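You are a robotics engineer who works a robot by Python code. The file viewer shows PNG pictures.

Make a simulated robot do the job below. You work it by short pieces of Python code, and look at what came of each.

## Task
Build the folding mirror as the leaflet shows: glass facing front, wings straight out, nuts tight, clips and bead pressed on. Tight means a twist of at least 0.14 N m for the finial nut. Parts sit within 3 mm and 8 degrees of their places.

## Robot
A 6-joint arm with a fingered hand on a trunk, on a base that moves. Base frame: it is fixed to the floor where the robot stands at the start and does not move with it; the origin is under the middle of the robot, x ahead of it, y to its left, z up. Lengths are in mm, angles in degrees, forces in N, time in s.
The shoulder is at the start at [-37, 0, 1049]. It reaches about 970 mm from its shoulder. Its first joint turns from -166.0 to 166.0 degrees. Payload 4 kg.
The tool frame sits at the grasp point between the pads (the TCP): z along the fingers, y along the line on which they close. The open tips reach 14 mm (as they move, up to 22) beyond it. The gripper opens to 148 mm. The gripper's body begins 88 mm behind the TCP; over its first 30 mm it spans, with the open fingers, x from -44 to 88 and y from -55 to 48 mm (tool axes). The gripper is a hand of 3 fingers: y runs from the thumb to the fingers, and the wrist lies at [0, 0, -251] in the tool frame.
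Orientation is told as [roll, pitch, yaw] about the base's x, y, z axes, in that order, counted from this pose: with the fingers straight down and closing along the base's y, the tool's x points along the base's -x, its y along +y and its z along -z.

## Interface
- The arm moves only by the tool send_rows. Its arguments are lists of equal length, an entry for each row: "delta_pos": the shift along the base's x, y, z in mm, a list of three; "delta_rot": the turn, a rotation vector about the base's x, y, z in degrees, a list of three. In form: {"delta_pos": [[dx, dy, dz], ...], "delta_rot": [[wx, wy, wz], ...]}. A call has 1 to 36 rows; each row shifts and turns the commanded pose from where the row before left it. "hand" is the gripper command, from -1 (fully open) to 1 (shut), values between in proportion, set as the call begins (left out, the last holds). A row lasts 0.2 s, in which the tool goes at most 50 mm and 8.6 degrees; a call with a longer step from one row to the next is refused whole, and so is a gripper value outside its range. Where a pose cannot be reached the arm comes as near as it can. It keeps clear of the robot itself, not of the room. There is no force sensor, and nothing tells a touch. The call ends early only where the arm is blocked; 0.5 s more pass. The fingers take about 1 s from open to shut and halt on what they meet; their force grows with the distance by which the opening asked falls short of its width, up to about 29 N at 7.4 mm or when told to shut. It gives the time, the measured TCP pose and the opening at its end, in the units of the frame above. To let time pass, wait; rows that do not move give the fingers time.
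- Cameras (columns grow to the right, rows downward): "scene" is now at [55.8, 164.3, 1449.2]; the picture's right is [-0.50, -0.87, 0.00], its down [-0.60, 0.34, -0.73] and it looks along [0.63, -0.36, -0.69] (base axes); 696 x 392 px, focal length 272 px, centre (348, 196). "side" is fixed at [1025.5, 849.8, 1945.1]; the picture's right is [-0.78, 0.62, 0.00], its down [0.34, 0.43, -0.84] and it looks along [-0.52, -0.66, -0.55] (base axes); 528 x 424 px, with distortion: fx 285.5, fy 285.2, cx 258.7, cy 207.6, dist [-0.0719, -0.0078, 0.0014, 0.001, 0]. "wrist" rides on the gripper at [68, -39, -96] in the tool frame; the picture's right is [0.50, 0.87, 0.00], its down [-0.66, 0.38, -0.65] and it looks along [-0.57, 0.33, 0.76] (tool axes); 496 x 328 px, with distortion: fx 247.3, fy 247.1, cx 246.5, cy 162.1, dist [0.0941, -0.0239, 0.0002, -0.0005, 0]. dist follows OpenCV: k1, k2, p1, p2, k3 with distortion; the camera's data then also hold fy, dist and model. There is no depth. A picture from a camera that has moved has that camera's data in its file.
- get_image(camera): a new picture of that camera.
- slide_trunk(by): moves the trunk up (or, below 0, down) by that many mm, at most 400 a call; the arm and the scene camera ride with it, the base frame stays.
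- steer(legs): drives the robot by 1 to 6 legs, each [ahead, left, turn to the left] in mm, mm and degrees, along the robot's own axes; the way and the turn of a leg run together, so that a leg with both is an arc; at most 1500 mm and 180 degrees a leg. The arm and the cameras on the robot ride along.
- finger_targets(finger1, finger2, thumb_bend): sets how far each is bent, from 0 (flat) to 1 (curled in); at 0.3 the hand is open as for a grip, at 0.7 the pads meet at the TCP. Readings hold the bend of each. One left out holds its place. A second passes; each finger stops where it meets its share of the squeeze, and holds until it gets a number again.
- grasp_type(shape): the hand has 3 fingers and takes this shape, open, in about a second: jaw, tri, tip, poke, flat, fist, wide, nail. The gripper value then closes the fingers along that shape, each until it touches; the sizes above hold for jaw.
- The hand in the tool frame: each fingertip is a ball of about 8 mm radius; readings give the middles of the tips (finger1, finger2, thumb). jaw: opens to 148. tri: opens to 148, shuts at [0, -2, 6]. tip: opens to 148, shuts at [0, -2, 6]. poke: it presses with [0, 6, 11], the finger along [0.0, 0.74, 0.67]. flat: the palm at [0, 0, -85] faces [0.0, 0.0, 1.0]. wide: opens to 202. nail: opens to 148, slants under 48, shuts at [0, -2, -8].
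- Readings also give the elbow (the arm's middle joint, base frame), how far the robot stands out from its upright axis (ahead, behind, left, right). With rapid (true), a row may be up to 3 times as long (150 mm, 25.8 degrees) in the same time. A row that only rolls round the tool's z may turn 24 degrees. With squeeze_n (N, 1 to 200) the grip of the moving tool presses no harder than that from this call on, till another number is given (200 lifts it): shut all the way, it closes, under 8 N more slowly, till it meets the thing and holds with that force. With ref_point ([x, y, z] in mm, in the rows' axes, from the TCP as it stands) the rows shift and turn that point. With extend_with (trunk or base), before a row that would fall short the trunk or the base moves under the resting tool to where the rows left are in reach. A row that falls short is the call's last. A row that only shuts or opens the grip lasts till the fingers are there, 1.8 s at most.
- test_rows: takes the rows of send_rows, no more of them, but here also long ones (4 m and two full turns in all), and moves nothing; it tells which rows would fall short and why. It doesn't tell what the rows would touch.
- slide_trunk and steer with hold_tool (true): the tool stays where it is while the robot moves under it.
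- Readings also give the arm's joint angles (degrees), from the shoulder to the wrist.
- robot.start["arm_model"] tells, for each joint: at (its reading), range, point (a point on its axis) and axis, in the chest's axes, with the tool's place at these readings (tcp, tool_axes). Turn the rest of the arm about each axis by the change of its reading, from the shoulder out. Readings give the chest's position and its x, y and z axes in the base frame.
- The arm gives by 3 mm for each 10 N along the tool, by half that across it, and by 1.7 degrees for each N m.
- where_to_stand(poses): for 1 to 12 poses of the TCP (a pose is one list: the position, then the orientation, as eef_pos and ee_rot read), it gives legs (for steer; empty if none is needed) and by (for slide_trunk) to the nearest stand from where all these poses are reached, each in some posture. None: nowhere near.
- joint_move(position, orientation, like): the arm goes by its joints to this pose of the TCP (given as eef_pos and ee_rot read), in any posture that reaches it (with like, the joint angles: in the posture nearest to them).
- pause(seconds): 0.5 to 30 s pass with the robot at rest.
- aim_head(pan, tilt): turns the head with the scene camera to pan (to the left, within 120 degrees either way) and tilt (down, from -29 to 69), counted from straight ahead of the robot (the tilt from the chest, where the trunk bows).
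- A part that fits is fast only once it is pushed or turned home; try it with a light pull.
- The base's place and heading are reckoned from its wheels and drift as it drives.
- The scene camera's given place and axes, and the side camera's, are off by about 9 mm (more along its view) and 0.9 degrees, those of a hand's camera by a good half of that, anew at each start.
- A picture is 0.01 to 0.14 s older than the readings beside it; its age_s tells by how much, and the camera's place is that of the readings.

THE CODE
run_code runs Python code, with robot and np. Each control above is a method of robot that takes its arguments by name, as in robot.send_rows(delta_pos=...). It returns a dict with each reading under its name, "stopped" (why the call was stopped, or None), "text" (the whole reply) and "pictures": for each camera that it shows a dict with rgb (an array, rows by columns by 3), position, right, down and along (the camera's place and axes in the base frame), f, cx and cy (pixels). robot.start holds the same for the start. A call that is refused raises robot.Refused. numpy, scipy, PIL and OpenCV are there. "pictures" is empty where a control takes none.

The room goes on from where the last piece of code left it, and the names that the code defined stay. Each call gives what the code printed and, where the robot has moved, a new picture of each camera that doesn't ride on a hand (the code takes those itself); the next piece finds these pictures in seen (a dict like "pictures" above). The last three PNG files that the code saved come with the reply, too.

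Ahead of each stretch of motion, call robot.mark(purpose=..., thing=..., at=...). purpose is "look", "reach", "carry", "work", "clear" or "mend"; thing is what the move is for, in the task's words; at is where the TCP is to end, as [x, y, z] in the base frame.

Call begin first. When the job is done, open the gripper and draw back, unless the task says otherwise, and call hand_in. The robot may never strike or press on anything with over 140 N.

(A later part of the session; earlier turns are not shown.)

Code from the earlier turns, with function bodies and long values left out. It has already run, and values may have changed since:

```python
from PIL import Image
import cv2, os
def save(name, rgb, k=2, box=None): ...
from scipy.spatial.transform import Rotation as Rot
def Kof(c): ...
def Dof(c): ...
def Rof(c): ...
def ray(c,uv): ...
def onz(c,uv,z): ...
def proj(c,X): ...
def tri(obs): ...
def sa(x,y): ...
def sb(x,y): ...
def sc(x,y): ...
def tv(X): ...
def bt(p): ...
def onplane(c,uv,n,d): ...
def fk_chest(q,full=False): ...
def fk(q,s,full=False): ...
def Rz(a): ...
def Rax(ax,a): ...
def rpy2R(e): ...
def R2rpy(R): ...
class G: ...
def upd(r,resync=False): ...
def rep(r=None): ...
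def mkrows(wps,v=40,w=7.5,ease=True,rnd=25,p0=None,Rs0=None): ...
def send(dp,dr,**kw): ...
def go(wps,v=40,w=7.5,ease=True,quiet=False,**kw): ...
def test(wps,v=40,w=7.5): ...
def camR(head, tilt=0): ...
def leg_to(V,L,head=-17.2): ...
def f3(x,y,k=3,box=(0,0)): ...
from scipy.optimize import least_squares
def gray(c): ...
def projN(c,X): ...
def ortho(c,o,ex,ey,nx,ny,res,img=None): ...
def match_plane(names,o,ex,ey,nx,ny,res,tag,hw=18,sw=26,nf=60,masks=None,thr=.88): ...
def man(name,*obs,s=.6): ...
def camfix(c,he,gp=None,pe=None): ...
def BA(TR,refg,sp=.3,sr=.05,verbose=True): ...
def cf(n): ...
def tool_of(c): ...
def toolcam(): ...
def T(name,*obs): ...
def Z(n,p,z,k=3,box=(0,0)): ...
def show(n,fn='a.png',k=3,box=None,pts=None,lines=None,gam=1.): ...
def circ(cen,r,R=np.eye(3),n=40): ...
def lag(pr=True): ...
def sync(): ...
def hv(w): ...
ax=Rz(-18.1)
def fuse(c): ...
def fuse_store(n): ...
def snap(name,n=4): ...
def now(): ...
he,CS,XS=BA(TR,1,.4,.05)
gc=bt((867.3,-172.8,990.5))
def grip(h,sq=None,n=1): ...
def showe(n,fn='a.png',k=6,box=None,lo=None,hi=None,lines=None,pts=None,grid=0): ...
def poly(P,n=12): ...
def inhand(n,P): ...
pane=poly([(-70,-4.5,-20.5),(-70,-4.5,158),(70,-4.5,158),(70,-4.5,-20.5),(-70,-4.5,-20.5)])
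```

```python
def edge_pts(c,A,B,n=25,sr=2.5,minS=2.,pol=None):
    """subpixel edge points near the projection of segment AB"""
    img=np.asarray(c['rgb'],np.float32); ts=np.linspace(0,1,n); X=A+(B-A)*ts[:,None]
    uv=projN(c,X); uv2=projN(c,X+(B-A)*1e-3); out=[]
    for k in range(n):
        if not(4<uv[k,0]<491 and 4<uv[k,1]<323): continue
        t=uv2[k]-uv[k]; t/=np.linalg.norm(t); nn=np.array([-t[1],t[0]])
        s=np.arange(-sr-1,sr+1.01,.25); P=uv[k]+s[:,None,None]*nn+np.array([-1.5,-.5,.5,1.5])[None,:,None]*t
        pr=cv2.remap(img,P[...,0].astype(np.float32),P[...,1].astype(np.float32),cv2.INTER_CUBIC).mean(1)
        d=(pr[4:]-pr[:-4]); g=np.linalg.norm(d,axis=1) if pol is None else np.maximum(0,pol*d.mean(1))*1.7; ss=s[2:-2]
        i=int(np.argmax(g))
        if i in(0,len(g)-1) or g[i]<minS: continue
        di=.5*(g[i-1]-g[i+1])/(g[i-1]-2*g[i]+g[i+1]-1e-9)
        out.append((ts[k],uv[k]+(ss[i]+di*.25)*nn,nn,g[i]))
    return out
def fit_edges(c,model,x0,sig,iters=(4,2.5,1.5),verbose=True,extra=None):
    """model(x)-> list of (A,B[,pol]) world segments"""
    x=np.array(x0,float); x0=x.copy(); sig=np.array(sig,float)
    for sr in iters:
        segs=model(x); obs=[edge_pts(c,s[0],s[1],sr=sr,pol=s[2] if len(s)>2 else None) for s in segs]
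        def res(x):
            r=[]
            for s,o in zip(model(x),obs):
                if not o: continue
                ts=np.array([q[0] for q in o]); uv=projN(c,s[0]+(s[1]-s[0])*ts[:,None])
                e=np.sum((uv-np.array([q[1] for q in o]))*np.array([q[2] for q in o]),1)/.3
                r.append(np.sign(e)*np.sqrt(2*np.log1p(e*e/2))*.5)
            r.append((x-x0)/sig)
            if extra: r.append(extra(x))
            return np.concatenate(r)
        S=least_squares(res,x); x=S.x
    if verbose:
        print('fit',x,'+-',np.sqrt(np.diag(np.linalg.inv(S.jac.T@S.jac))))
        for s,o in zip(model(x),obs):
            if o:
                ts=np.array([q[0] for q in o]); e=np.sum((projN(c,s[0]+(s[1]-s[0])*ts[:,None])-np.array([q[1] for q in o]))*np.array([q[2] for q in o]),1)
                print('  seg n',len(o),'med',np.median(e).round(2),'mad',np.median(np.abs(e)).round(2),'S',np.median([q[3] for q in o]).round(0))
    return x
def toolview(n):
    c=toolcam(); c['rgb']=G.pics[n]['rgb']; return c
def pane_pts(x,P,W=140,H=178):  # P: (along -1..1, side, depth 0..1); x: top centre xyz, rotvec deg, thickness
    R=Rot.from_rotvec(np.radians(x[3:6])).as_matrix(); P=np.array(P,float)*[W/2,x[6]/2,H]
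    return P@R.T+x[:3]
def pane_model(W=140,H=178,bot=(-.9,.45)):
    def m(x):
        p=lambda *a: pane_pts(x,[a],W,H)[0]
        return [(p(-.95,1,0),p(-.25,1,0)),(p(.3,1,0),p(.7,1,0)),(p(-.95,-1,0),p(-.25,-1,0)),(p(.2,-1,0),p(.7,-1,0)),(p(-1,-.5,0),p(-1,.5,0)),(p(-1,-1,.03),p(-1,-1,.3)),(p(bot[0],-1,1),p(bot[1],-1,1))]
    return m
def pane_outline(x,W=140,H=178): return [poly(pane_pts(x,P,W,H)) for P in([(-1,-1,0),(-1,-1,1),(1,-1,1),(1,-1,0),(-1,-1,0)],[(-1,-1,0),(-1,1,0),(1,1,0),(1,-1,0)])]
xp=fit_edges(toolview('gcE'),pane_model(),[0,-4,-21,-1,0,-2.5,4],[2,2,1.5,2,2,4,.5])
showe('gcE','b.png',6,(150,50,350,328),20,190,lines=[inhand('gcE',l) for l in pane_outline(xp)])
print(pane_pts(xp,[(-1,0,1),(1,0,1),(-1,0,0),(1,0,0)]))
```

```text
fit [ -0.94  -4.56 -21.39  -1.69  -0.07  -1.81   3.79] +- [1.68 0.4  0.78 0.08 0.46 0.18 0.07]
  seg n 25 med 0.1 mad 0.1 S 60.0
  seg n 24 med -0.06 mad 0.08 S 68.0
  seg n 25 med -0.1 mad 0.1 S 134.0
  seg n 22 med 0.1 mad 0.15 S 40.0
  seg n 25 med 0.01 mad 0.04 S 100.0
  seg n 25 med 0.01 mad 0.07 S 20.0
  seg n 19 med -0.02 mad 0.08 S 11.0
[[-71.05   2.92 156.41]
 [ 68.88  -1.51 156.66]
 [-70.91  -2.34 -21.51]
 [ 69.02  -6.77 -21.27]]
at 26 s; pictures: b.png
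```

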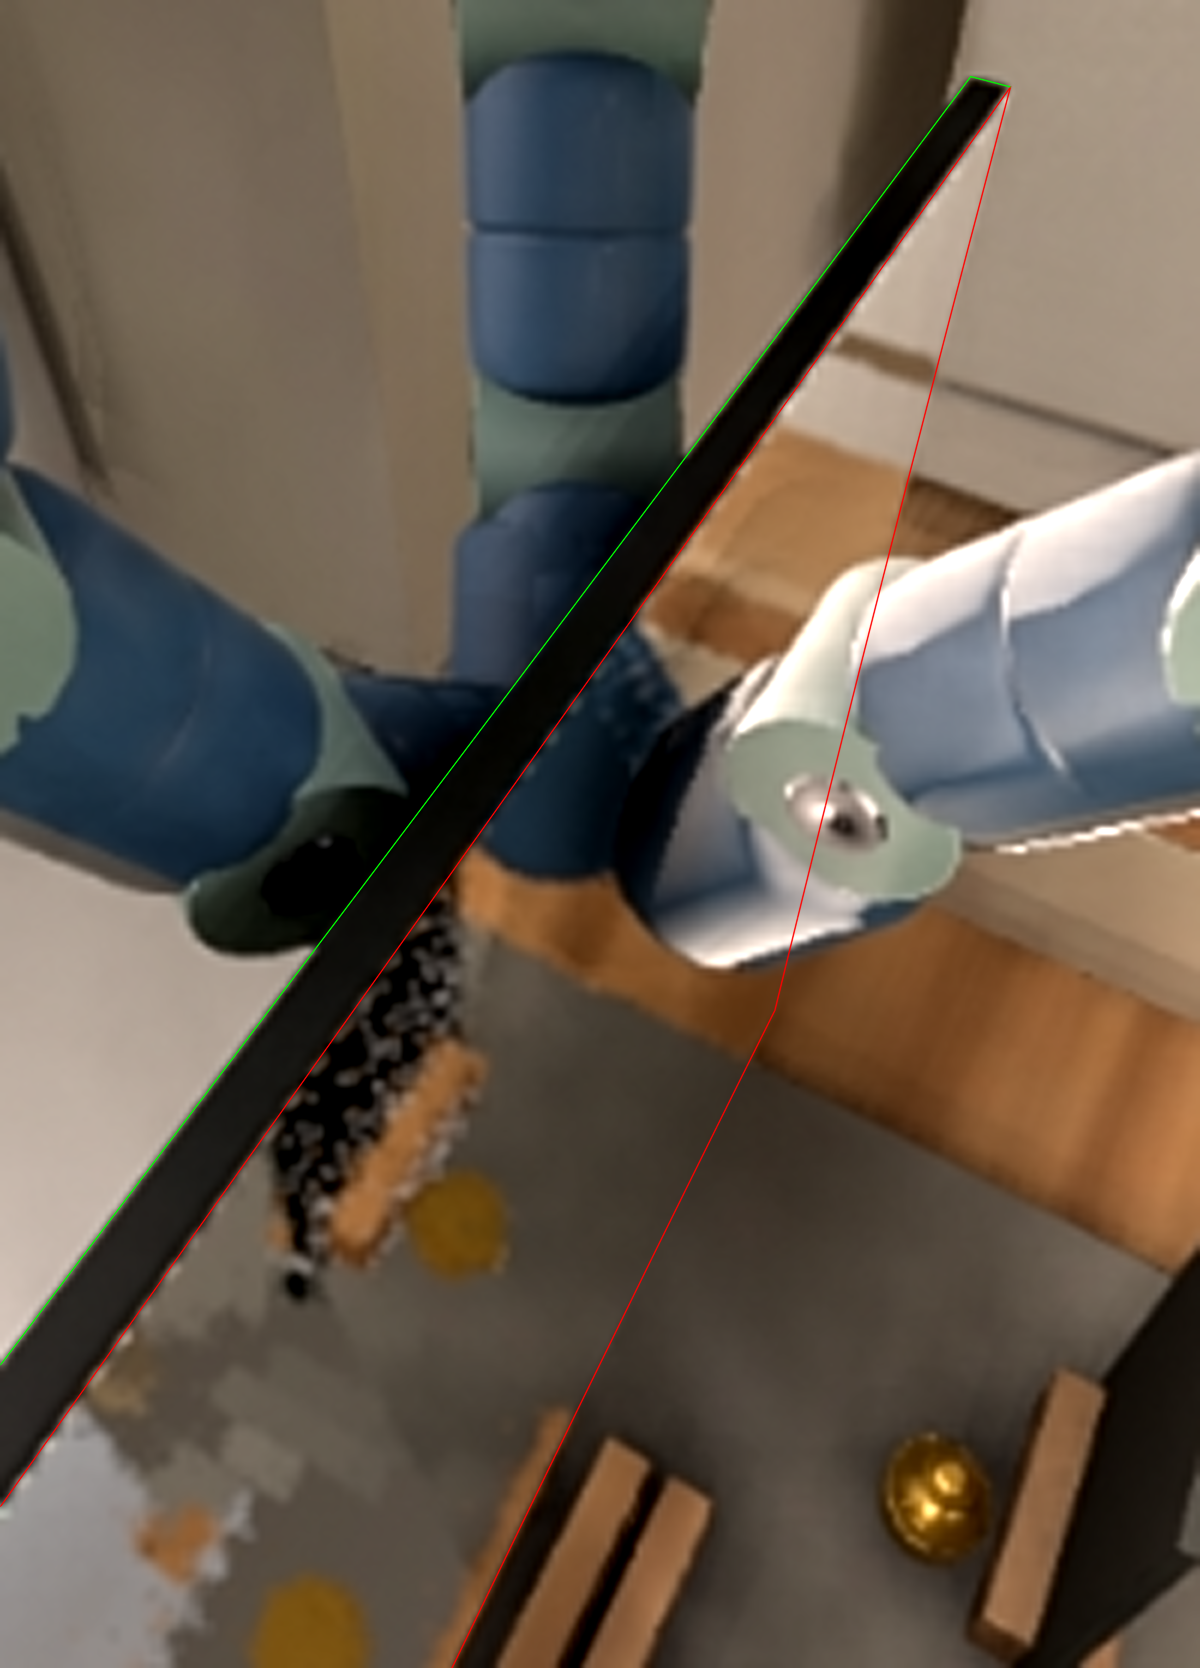

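```python
MC=bt((543.4,-106.0,0)); MA=-4.2
def tool_for(pw,Rw,pt,Rt):  # tool pose that puts the in-hand frame (pt,Rt) at (pw,Rw)
    R=Rw@Rt.T; return pw-R@pt,R
Rin=Rot.from_rotvec(np.radians(xp[3:6])).as_matrix(); bot=pane_pts(xp,[(0,0,1)])[0]
ph,Rh=tool_for(MC+[0,0,1022],camR(-60.2+MA),bot,Rin); print(tv(ph),R2rpy(Rh))
sync()
wp=[(bt((835,-170,1180)),None,28),(bt((690,-145,1218)),Rh,36),(ph+bt((25,0,38)),Rh,36),(ph+[0,0,22],Rh,20),(ph,Rh,14)]
test(wp)
go(wp); lag()
c=snap('gcF',8); show('gcF',gam=.8)
xp2=fit_edges(toolview('gcF'),pane_model(),xp,[2,2,1.5,2,2,4,.1])
save('c.png',robot.get_image(camera='scene')['pictures']['scene']['rgb'],8,(320,180,460,340))
```

```text
[ 547.4  -105.46 1178.49] [  -1.69    0.05 -113.22]
true [ 870.37 -174.08 1144.77] lag [ 0.57 -1.24 -0.73] rot lag [-0.21  0.03 -0.34]
15 every row is in reach
fingertips at the last pose, as now bent (base frame): [[497.0, -257.0, 1175.0], [493.0, -267.0, 1175.0], [481.0, -258.0, 1174.0]]
t 29.5 stop None | tcp [ 547.66 -105.05 1179.  ] cmd [ 547.4  -105.46 1178.49] rot [-1.6, 0.2, -112.9] w 6.3 q [16.6, -12.9, 0.0, 123.2, 1.3, 66.9, -11.6]
true [ 547.41 -104.53 1178.42] lag [ 0.01  0.93 -0.07] rot lag [ 0.16 -0.03  0.29]
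fit [ -0.62  -4.84 -21.79  -1.94  -0.28  -2.56   3.8 ] +- [1.65 0.39 0.77 0.08 0.53 0.2  0.06]
  seg n 24 med 0.02 mad 0.04 S 78.0
  seg n 24 med -0.2 mad 0.64 S 60.0
  seg n 25 med 0.06 mad 0.07 S 56.0
  seg n 25 med -0.04 mad 0.31 S 46.0
  seg n 25 med -0.04 mad 0.05 S 74.0
  seg n 23 med -0.12 mad 0.18 S 24.0
  seg n 23 med 0.04 mad 0.09 S 36.0
at 30 s; pictures: scene, side, a.png, c.png
```

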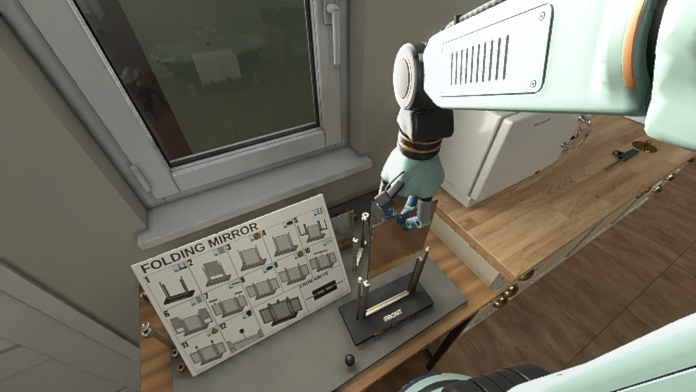

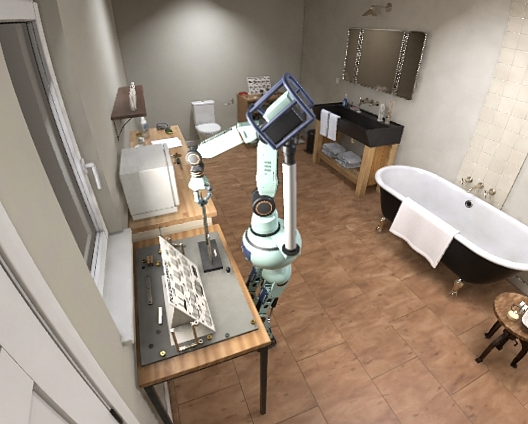

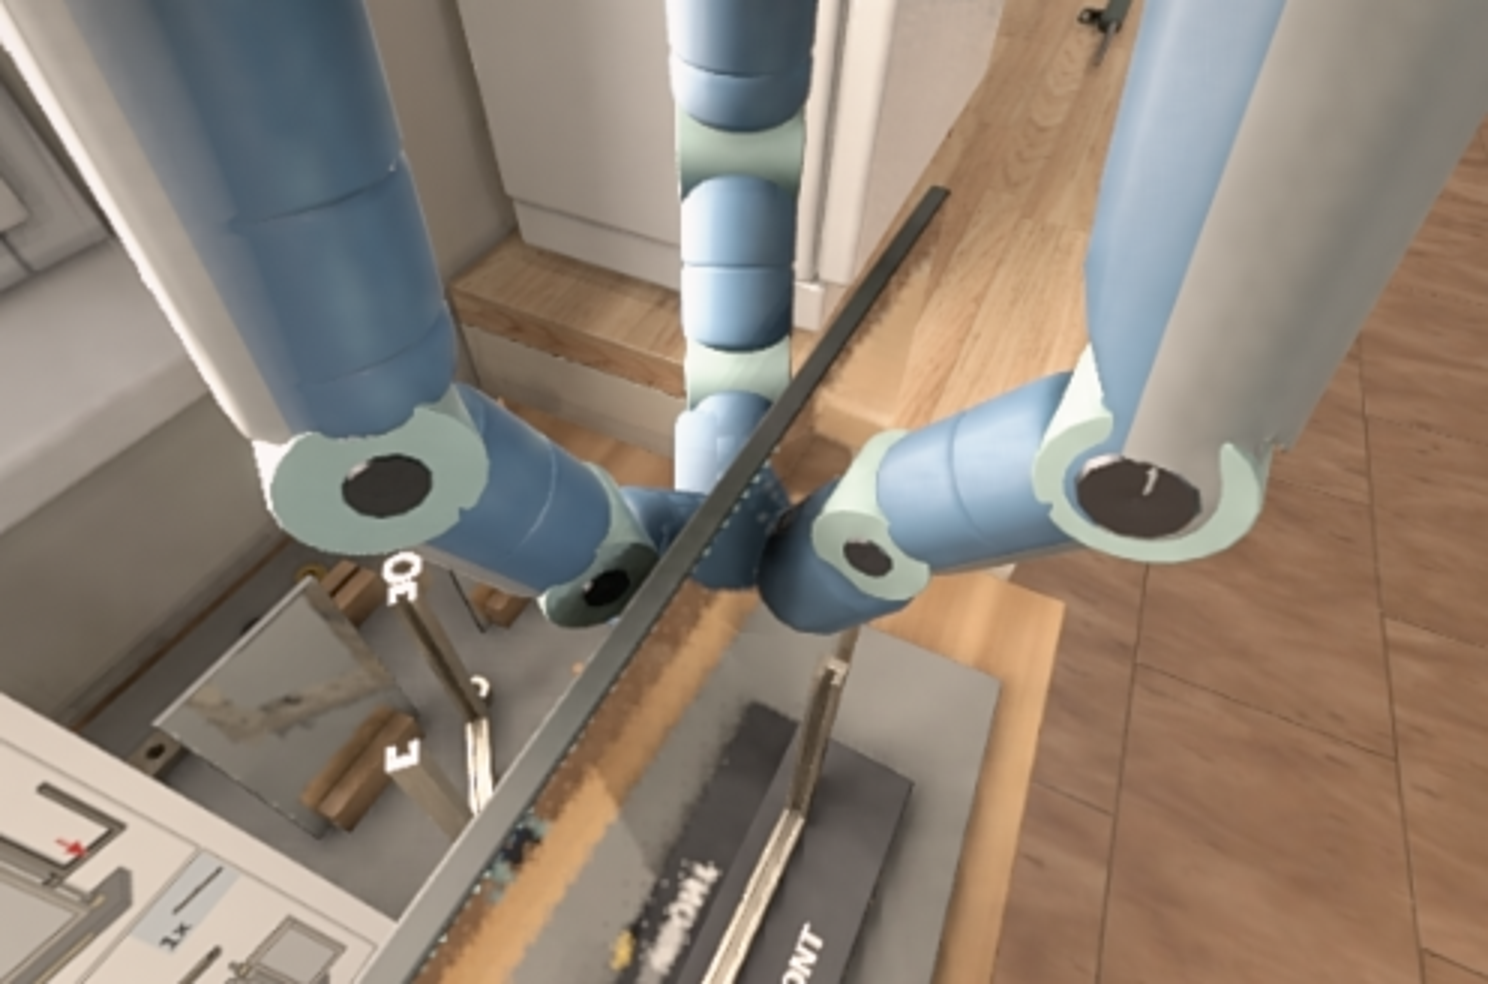

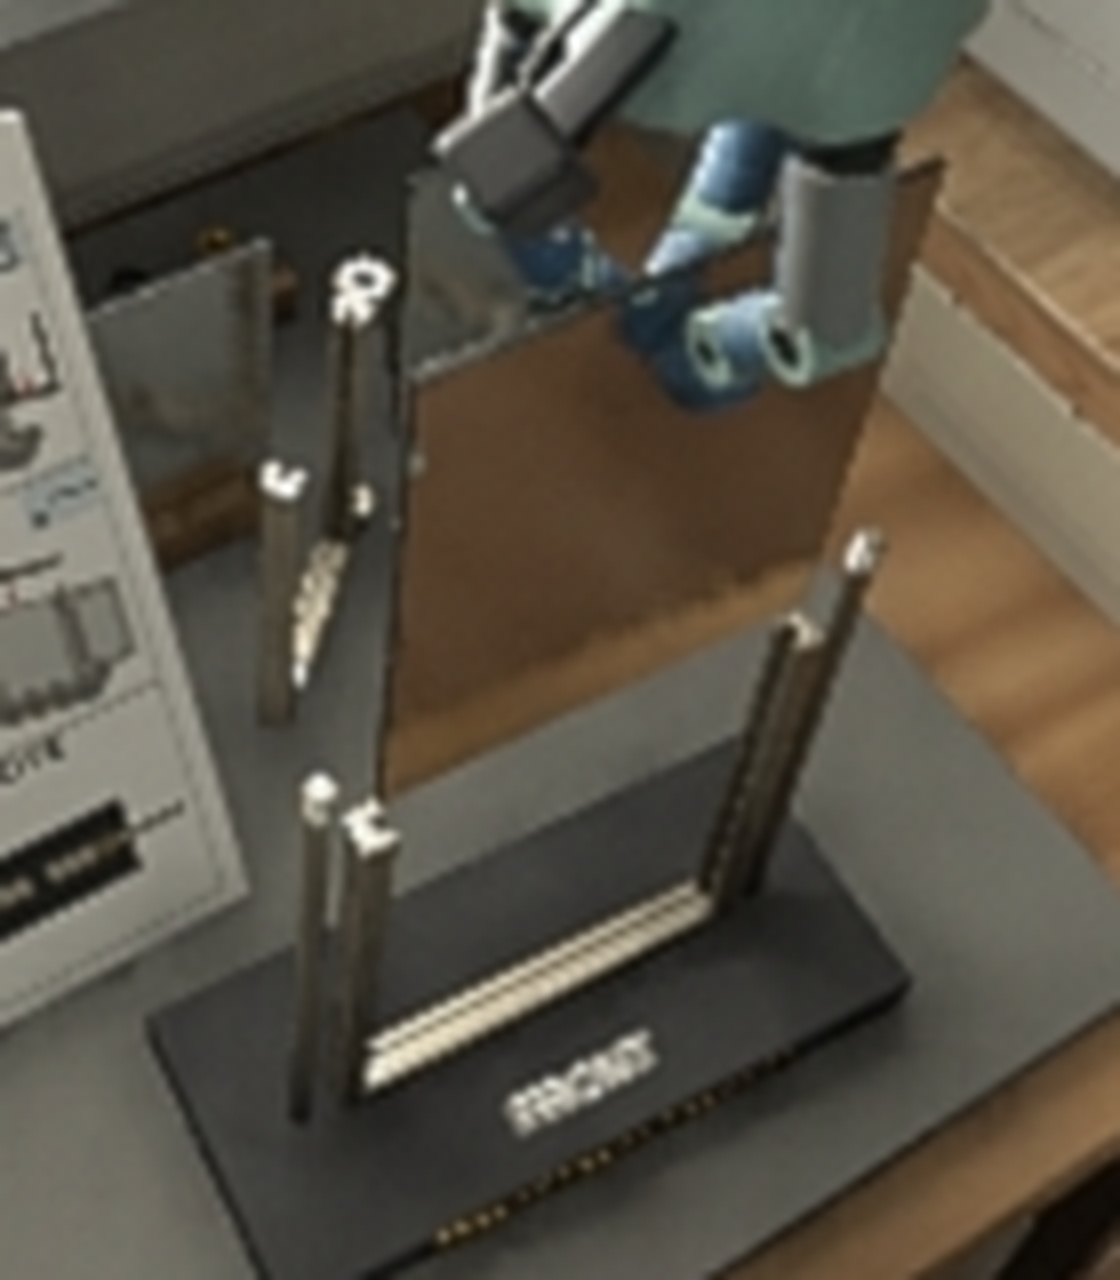

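```python
RM=Rz(-17.2+MA)   # stand frame: x away (V'), y left (L'), z up ; origin MC
def ms(p): return MC+np.asarray(p,float)@RM.T
def sm(X): return (np.asarray(X,float)-MC)@RM
def top(n,cen,half=15,res=.06,R=None,lo=None,hi=None,step=5):
    R=RM if R is None else R
    N=int(2*half/res); o=np.array(cen)+half*R[:,0]+half*R[:,1]
    im,_=ortho(cf(n),o,-R[:,1],-R[:,0],N,N,res)
    lo=np.percentile(im,.5) if lo is None else lo; hi=np.percentile(im,99.9) if hi is None else hi
    im=np.clip((im-lo)/(hi-lo+1e-6)*255,0,255).astype(np.uint8)
    for a in np.arange(-(half//step)*step,half+.1,step):
        for b in np.arange(-(half//step)*step,half+.1,step):
            cv2.drawMarker(im,(int(round((half+a)/res)),int(round((half+b)/res))),(255,0,0) if a==0 and b==0 else (0,255,0),cv2.MARKER_CROSS,7,1)
    return im
ims=[[top(n,ms((0,y,z))) for y,z in[(72,1007.6),(-72,1007.6),(87.2,1042.2),(-87.2,1042.2)]] for n in['baseB','baseA']]
Image.fromarray(np.vstack([np.hstack(r) for r in ims])).save('a.png')
def chan(sg,z,ow=5.75,iw=2.75,yo=75,yi=71.5,yl=66.5):
    return [ms((a,sg*b,z)) for a,b in[(-ow,yo),(ow,yo),(ow,yl),(iw,yl),(iw,yi),(-iw,yi),(-iw,yl),(-ow,yl),(-ow,yo)]]
showe('gcF','b.png',14,(235,195,315,295),lines=[inhand('gcF',pane_outline(xp2)[0]),poly(chan(-1,1007.6))])
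showe('gcF','c.png',14,(235,195,315,295))
```

```text
at 30 s; pictures: a.png, b.png, c.png
```

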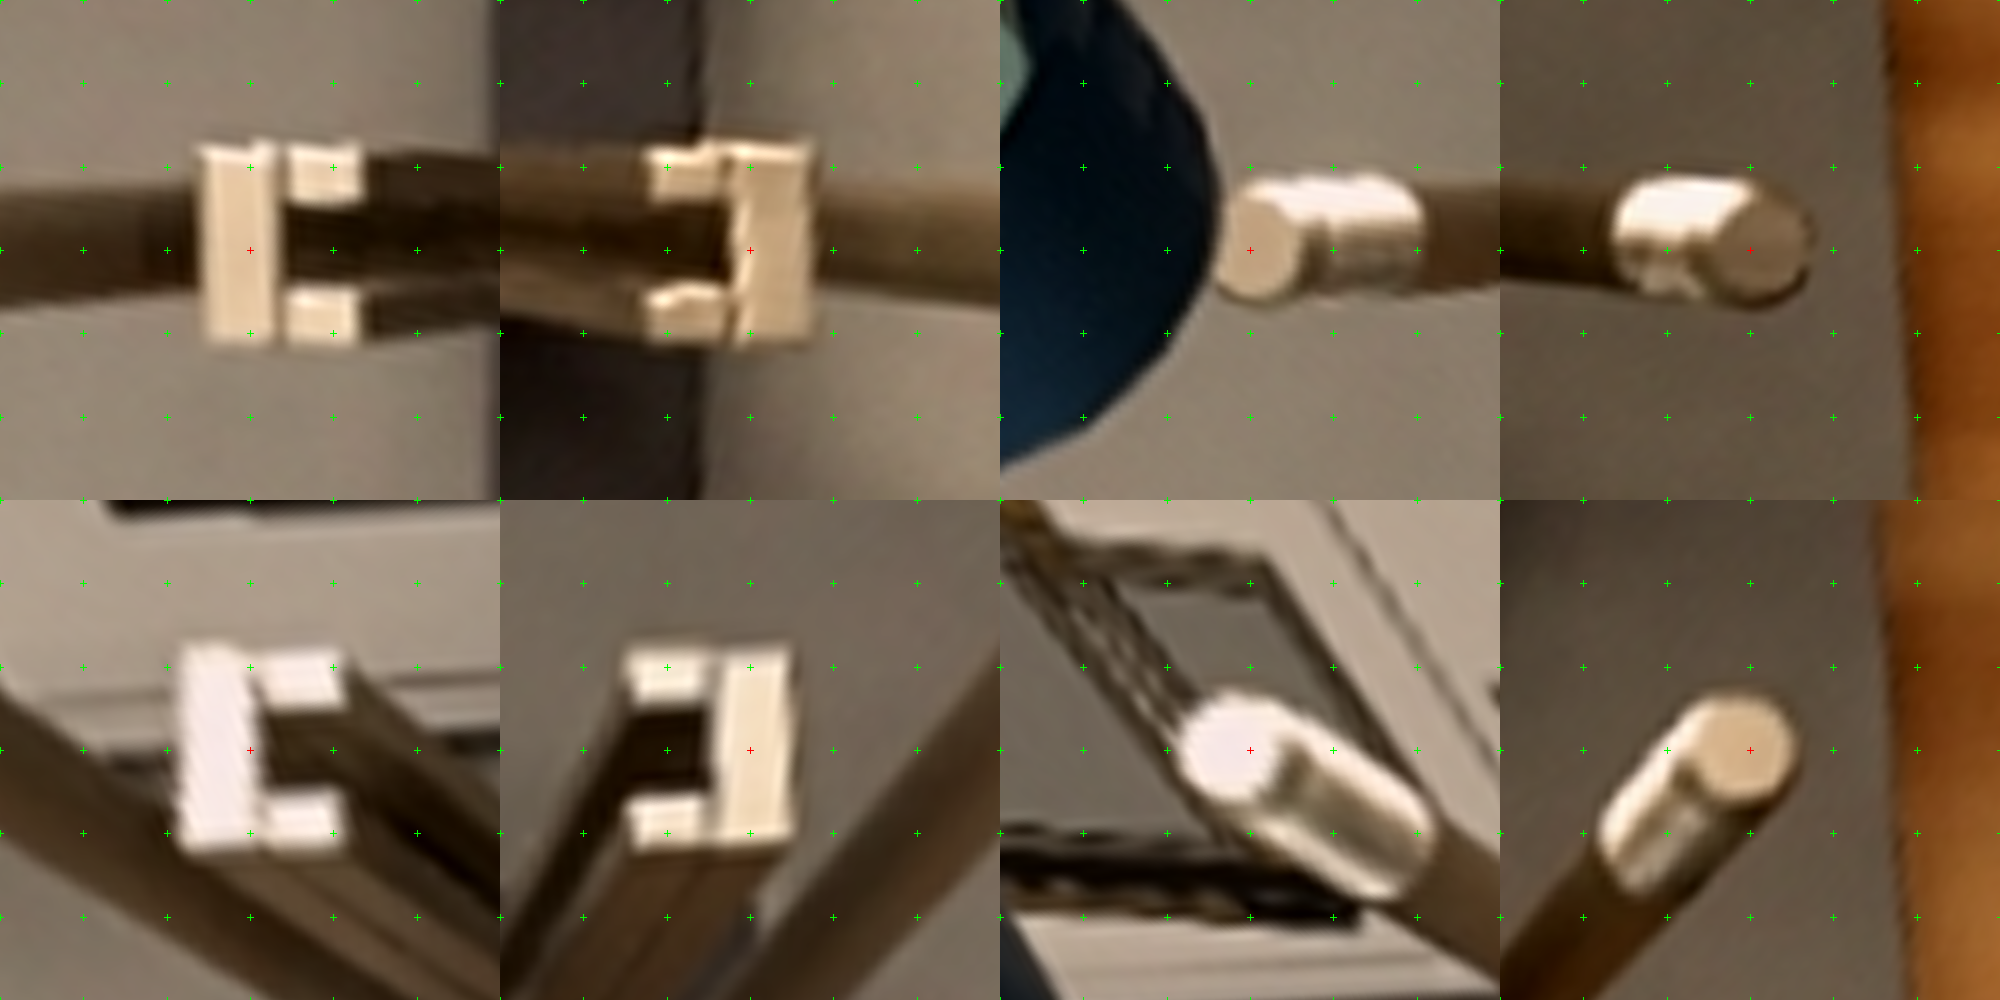

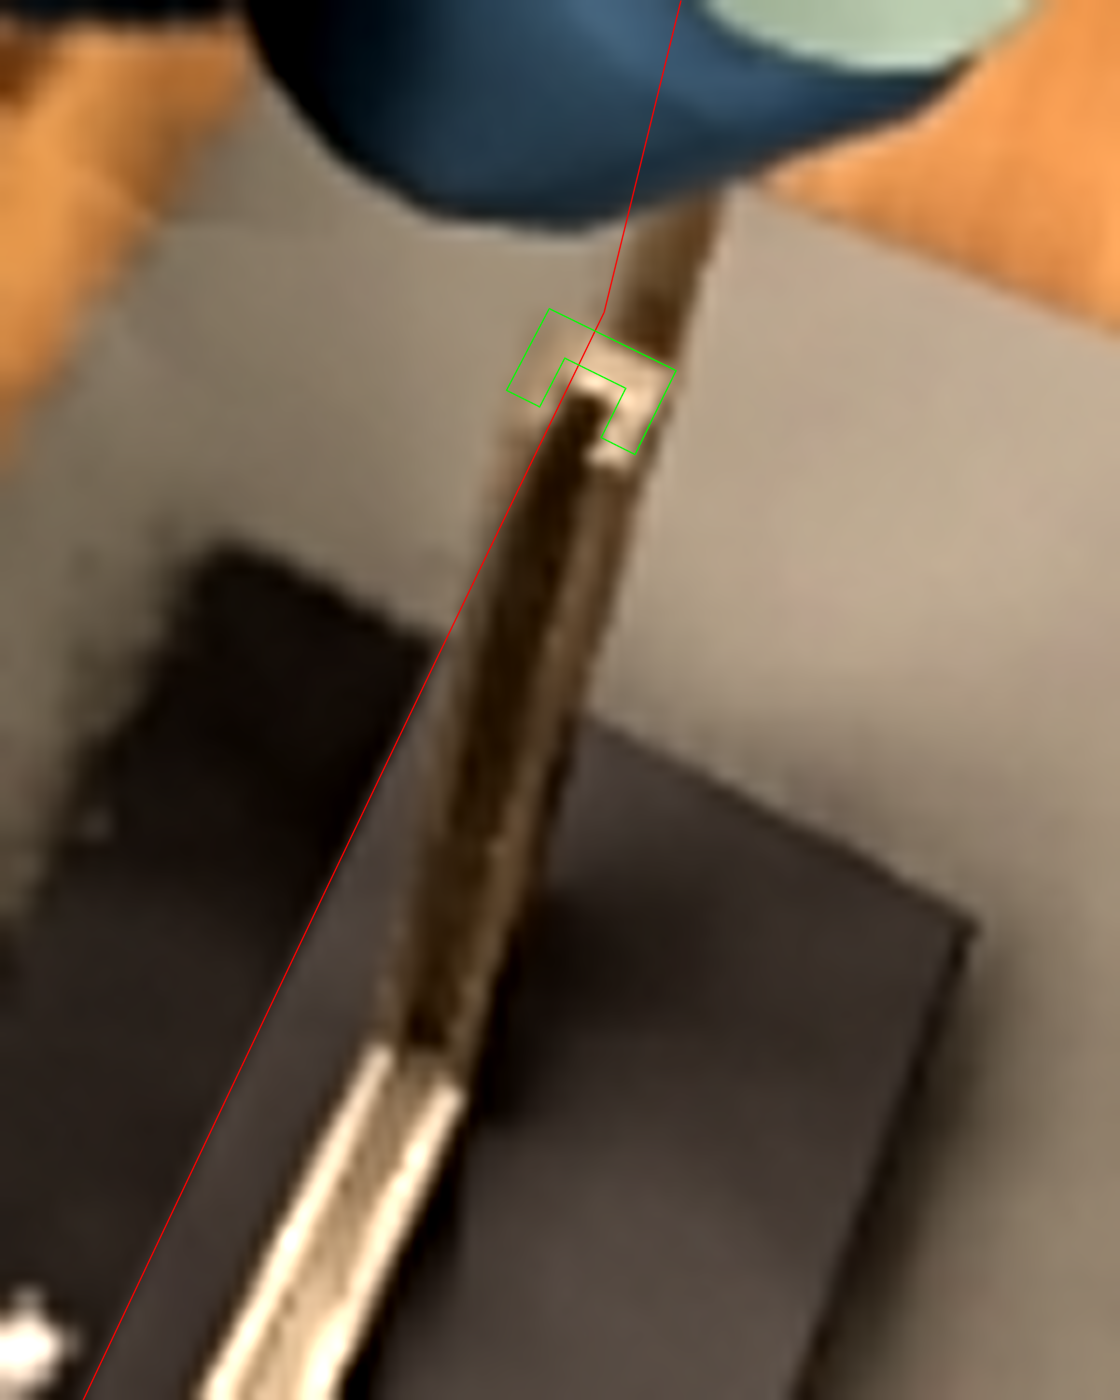

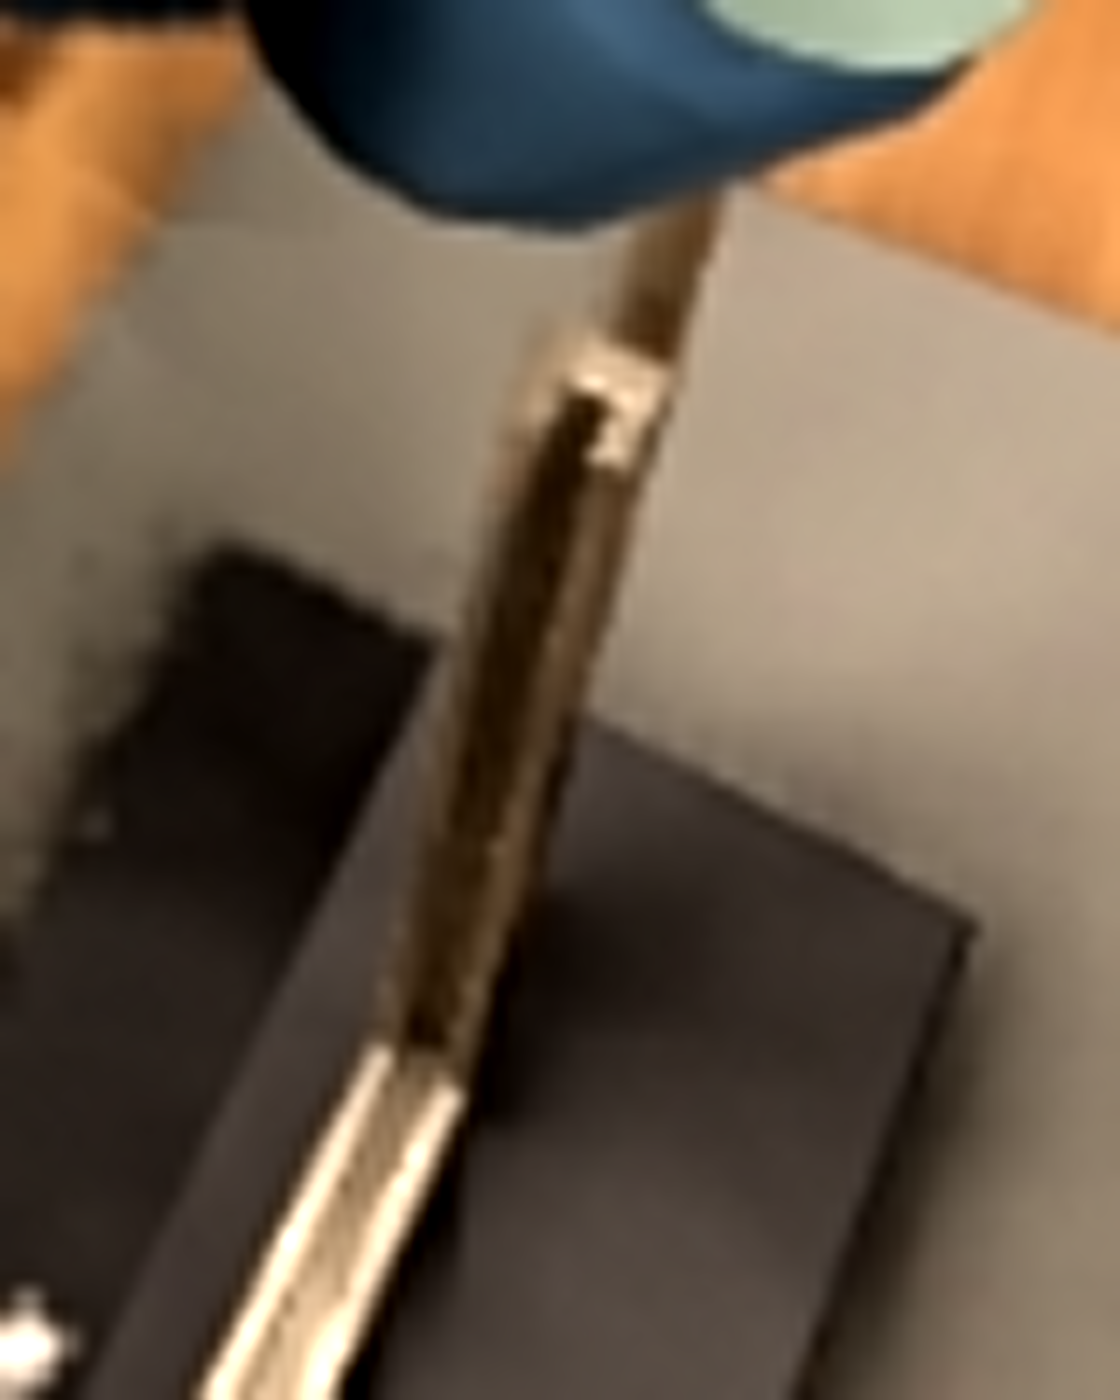

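```python
for p in[(470,655),(951,604),(994,829),(464,890)]: print(sm(onz(CS['baseB'],f3(*p),834)))
for p in[(397,957),(962,732)]: print(sm(onz(CS['baseA'],f3(*p),834)))
print(sm(onz(cf('gcF'),f3(912,781),834)))
for z in (838,842,846):
    print(z,[sm(onz(CS['baseB'],f3(*p),z)) for p in[(578,739),(580,768),(865,709),(867,738)]],[sm(onz(CS['baseA'],f3(*p),z)) for p in[(551,802),(549,832),(860,822),(861,853)]])
showe('baseB','a.png',7,(140,190,350,305),0,255)
showe('baseA','b.png',7,(125,225,345,328),0,255)
```

```text
[ 50.48 118.51 834.  ]
[  50.64 -118.32  834.  ]
[ -50.57 -117.84  834.  ]
[-50.1 118.8 834. ]
[-51.56 117.63 834.  ]
[  52.53 -117.54  834.  ]
[ -50.34 -118.01  834.  ]
838 [array([  6.11,  67.26, 838.  ]), array([ -6.49,  66.66, 838.  ]), array([  5.37, -67.75, 838.  ]), array([ -7.41, -66.67, 838.  ])] [array([  7.15,  69.49, 838.  ]), array([ -4.87,  67.46, 838.  ]), array([  8.15, -67.86, 838.  ]), array([ -3.98, -67.94, 838.  ])]
842 [array([  6.11,  66.4 , 842.  ]), array([ -6.35,  65.81, 842.  ]), array([  5.37, -67.14, 842.  ]), array([ -7.26, -66.07, 842.  ])] [array([  6.26,  68.42, 842.  ]), array([ -5.62,  66.42, 842.  ]), array([  7.25, -67.37, 842.  ]), array([ -4.75, -67.45, 842.  ])]
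846 [array([  6.11,  65.54, 846.  ]), array([ -6.22,  64.96, 846.  ]), array([  5.38, -66.53, 846.  ]), array([ -7.12, -65.47, 846.  ])] [array([  5.36,  67.36, 846.  ]), array([ -6.38,  65.37, 846.  ]), array([  6.35, -66.88, 846.  ]), array([ -5.51, -66.96, 846.  ])]
at 30 s; pictures: a.png, b.png
```

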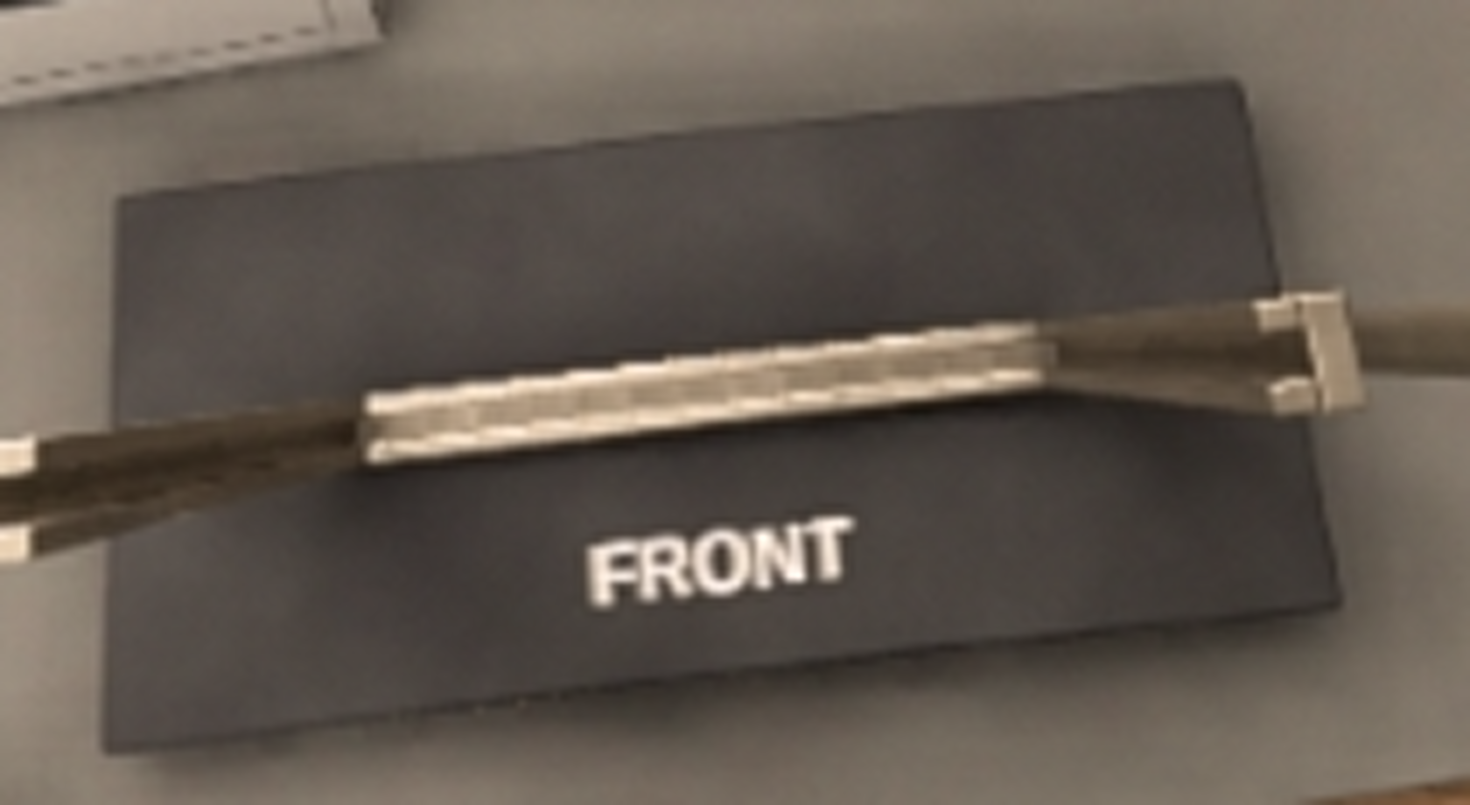

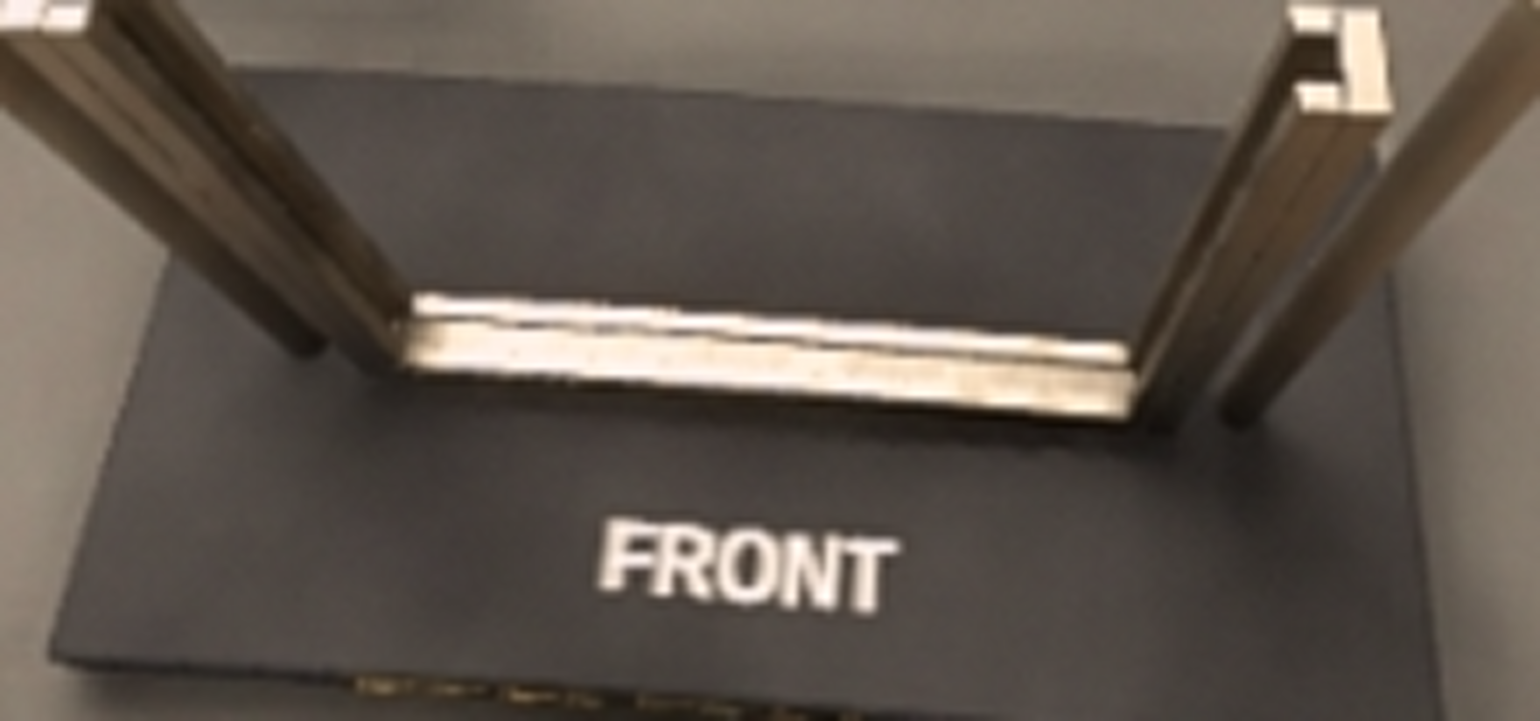

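```python
PY=87.25; PZ=1042.2; PR=3.9; BZ=834.
def st_tf(x):
    R=Rot.from_rotvec(np.radians(x[3:6])).as_matrix(); piv=np.array([0,0,1020.])
    f=lambda P: ms((np.asarray(P,float)-piv)@R.T+piv+x[:3])
    g=lambda X: (sm(X)-x[:3]-piv)@R+piv
    return f,g
def sil(c,f,cen,r,z0,z1):
    a=f((cen[0],cen[1],z0)); b=f((cen[0],cen[1],z1)); d=(a-c['position'])[:2]; D=np.linalg.norm(d); d=d/D; nrm=np.array([-d[1],d[0]])
    out=[]
    for s in(1,-1):
        o=np.append(r*(s*nrm*np.sqrt(1-(r/D)**2)-d*r/D),0); out.append((a+o,b+o))
    return out
def stand_model(c,segs,posts=()):
    def m(x):
        f,g=st_tf(x); out=[(f(s[0]),f(s[1]))+tuple(s[2:]) for s in segs]
        for sg,z0,z1 in posts: out+=sil(c,f,(0,sg*PY),PR,z0,z1)
        return out
    return m
def fit_stand(n,segs,posts=(),x0=None,sig=(1.5,1.5,1.,.08,.08,.15),iters=(3,2,1.2),verbose=True):
    c=cf(n); m=stand_model(c,segs,posts); x=fit_edges(c,m,np.zeros(6) if x0 is None else x0,sig,iters,verbose); return x,[poly([s[0],s[1]]) for s in m(x)]
BW,BL=50.3,118.2
xB,lB=fit_stand('baseB',[((BW,-110,BZ),(BW,110,BZ)),((-BW,-110,BZ),(-BW,110,BZ)),((12,BL,BZ),(48,BL,BZ)),((-48,BL,BZ),(-15,BL,BZ)),((12,-BL,BZ),(48,-BL,BZ)),((-48,-BL,BZ),(-15,-BL,BZ)),((6,-62,846),(6,62,846)),((-6,-62,846),(-6,62,846))],[(1,1003,1028),(-1,1003,1028)])
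xA,lA=fit_stand('baseA',[((BW,-105,BZ),(BW,100,BZ)),((-48,BL,BZ),(20,BL,BZ)),((-48,-BL,BZ),(20,-BL,BZ)),((6,-62,846),(6,62,846)),((-6,-62,846),(-6,62,846))],[(1,990,1028),(-1,960,1028)])
xF,lF=fit_stand('gcF',[((-BW,-112,BZ),(-BW,-5,BZ)),((-48,-BL,BZ),(-15,-BL,BZ)),((6,-62,846),(6,0,846)),((-6,-62,846),(-6,0,846)),((-5.8,-75,930),(-5.8,-75,1003))],[(-1,1010,1022)])
showe('gcF','b.png',10,(215,195,335,328),lines=lF)
f,g=st_tf(xF)
print('pane corners in stand frame',g(inhand('gcF',pane_pts(xp2,[(-1,0,1),(1,0,1),(-1,0,0),(1,0,0)]))))
```

```text
fit [ 0.25 -0.36  2.65  0.01 -0.06  0.04] +- [0.06 0.3  0.26 0.08 0.03 0.04]
  seg n 25 med -0.48 mad 0.48 S 41.0
  seg n 23 med -0.02 mad 0.13 S 24.0
  seg n 25 med -0.05 mad 0.05 S 50.0
  seg n 25 med 0.1 mad 0.1 S 48.0
  seg n 25 med -0.11 mad 0.11 S 33.0
  seg n 24 med 0.08 mad 0.11 S 38.0
  seg n 25 med 0.11 mad 0.13 S 172.0
  seg n 25 med 0.1 mad 0.11 S 162.0
  seg n 25 med -0.1 mad 0.1 S 83.0
  seg n 24 med 0.82 mad 0.82 S 50.0
  seg n 15 med -0.69 mad 0.69 S 54.0
  seg n 23 med 0.14 mad 0.14 S 67.0
fit [-0.27  0.64  2.63  0.03  0.05  0.02] +- [0.07 0.17 0.32 0.05 0.04 0.08]
  seg n 24 med -0.29 mad 0.29 S 43.0
  seg n 24 med 0.12 mad 0.12 S 53.0
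  seg n 22 med -0.08 mad 0.08 S 31.0
  seg n 25 med 0.24 mad 0.24 S 190.0
  seg n 25 med 0.04 mad 0.06 S 201.0
  seg n 24 med -0.12 mad 0.12 S 51.0
  seg n 22 med 0.21 mad 0.22 S 90.0
  seg n 25 med -0.32 mad 0.33 S 48.0
  seg n 25 med 0.21 mad 0.21 S 48.0
fit [ 0.04 -0.26  0.3   0.01 -0.02 -0.  ] +- [0.22 0.5  0.88 0.08 0.05 0.12]
  seg n 22 med 0.1 mad 0.16 S 44.0
  seg n 25 med 0.04 mad 0.06 S 50.0
  seg n 25 med -0.05 mad 0.1 S 173.0
  seg n 25 med -0.06 mad 0.06 S 175.0
  seg n 25 med 0.03 mad 0.1 S 64.0
  seg n 13 med -0.76 mad 0.76 S 3.0
  seg n 19 med 0.07 mad 0.07 S 47.0
pane corners in stand frame [[   1.74  -68.65 1022.09]
 [  -0.8    71.32 1021.99]
 [   0.97  -68.54 1200.09]
 [  -1.58   71.44 1199.99]]
at 30 s; pictures: b.png
```

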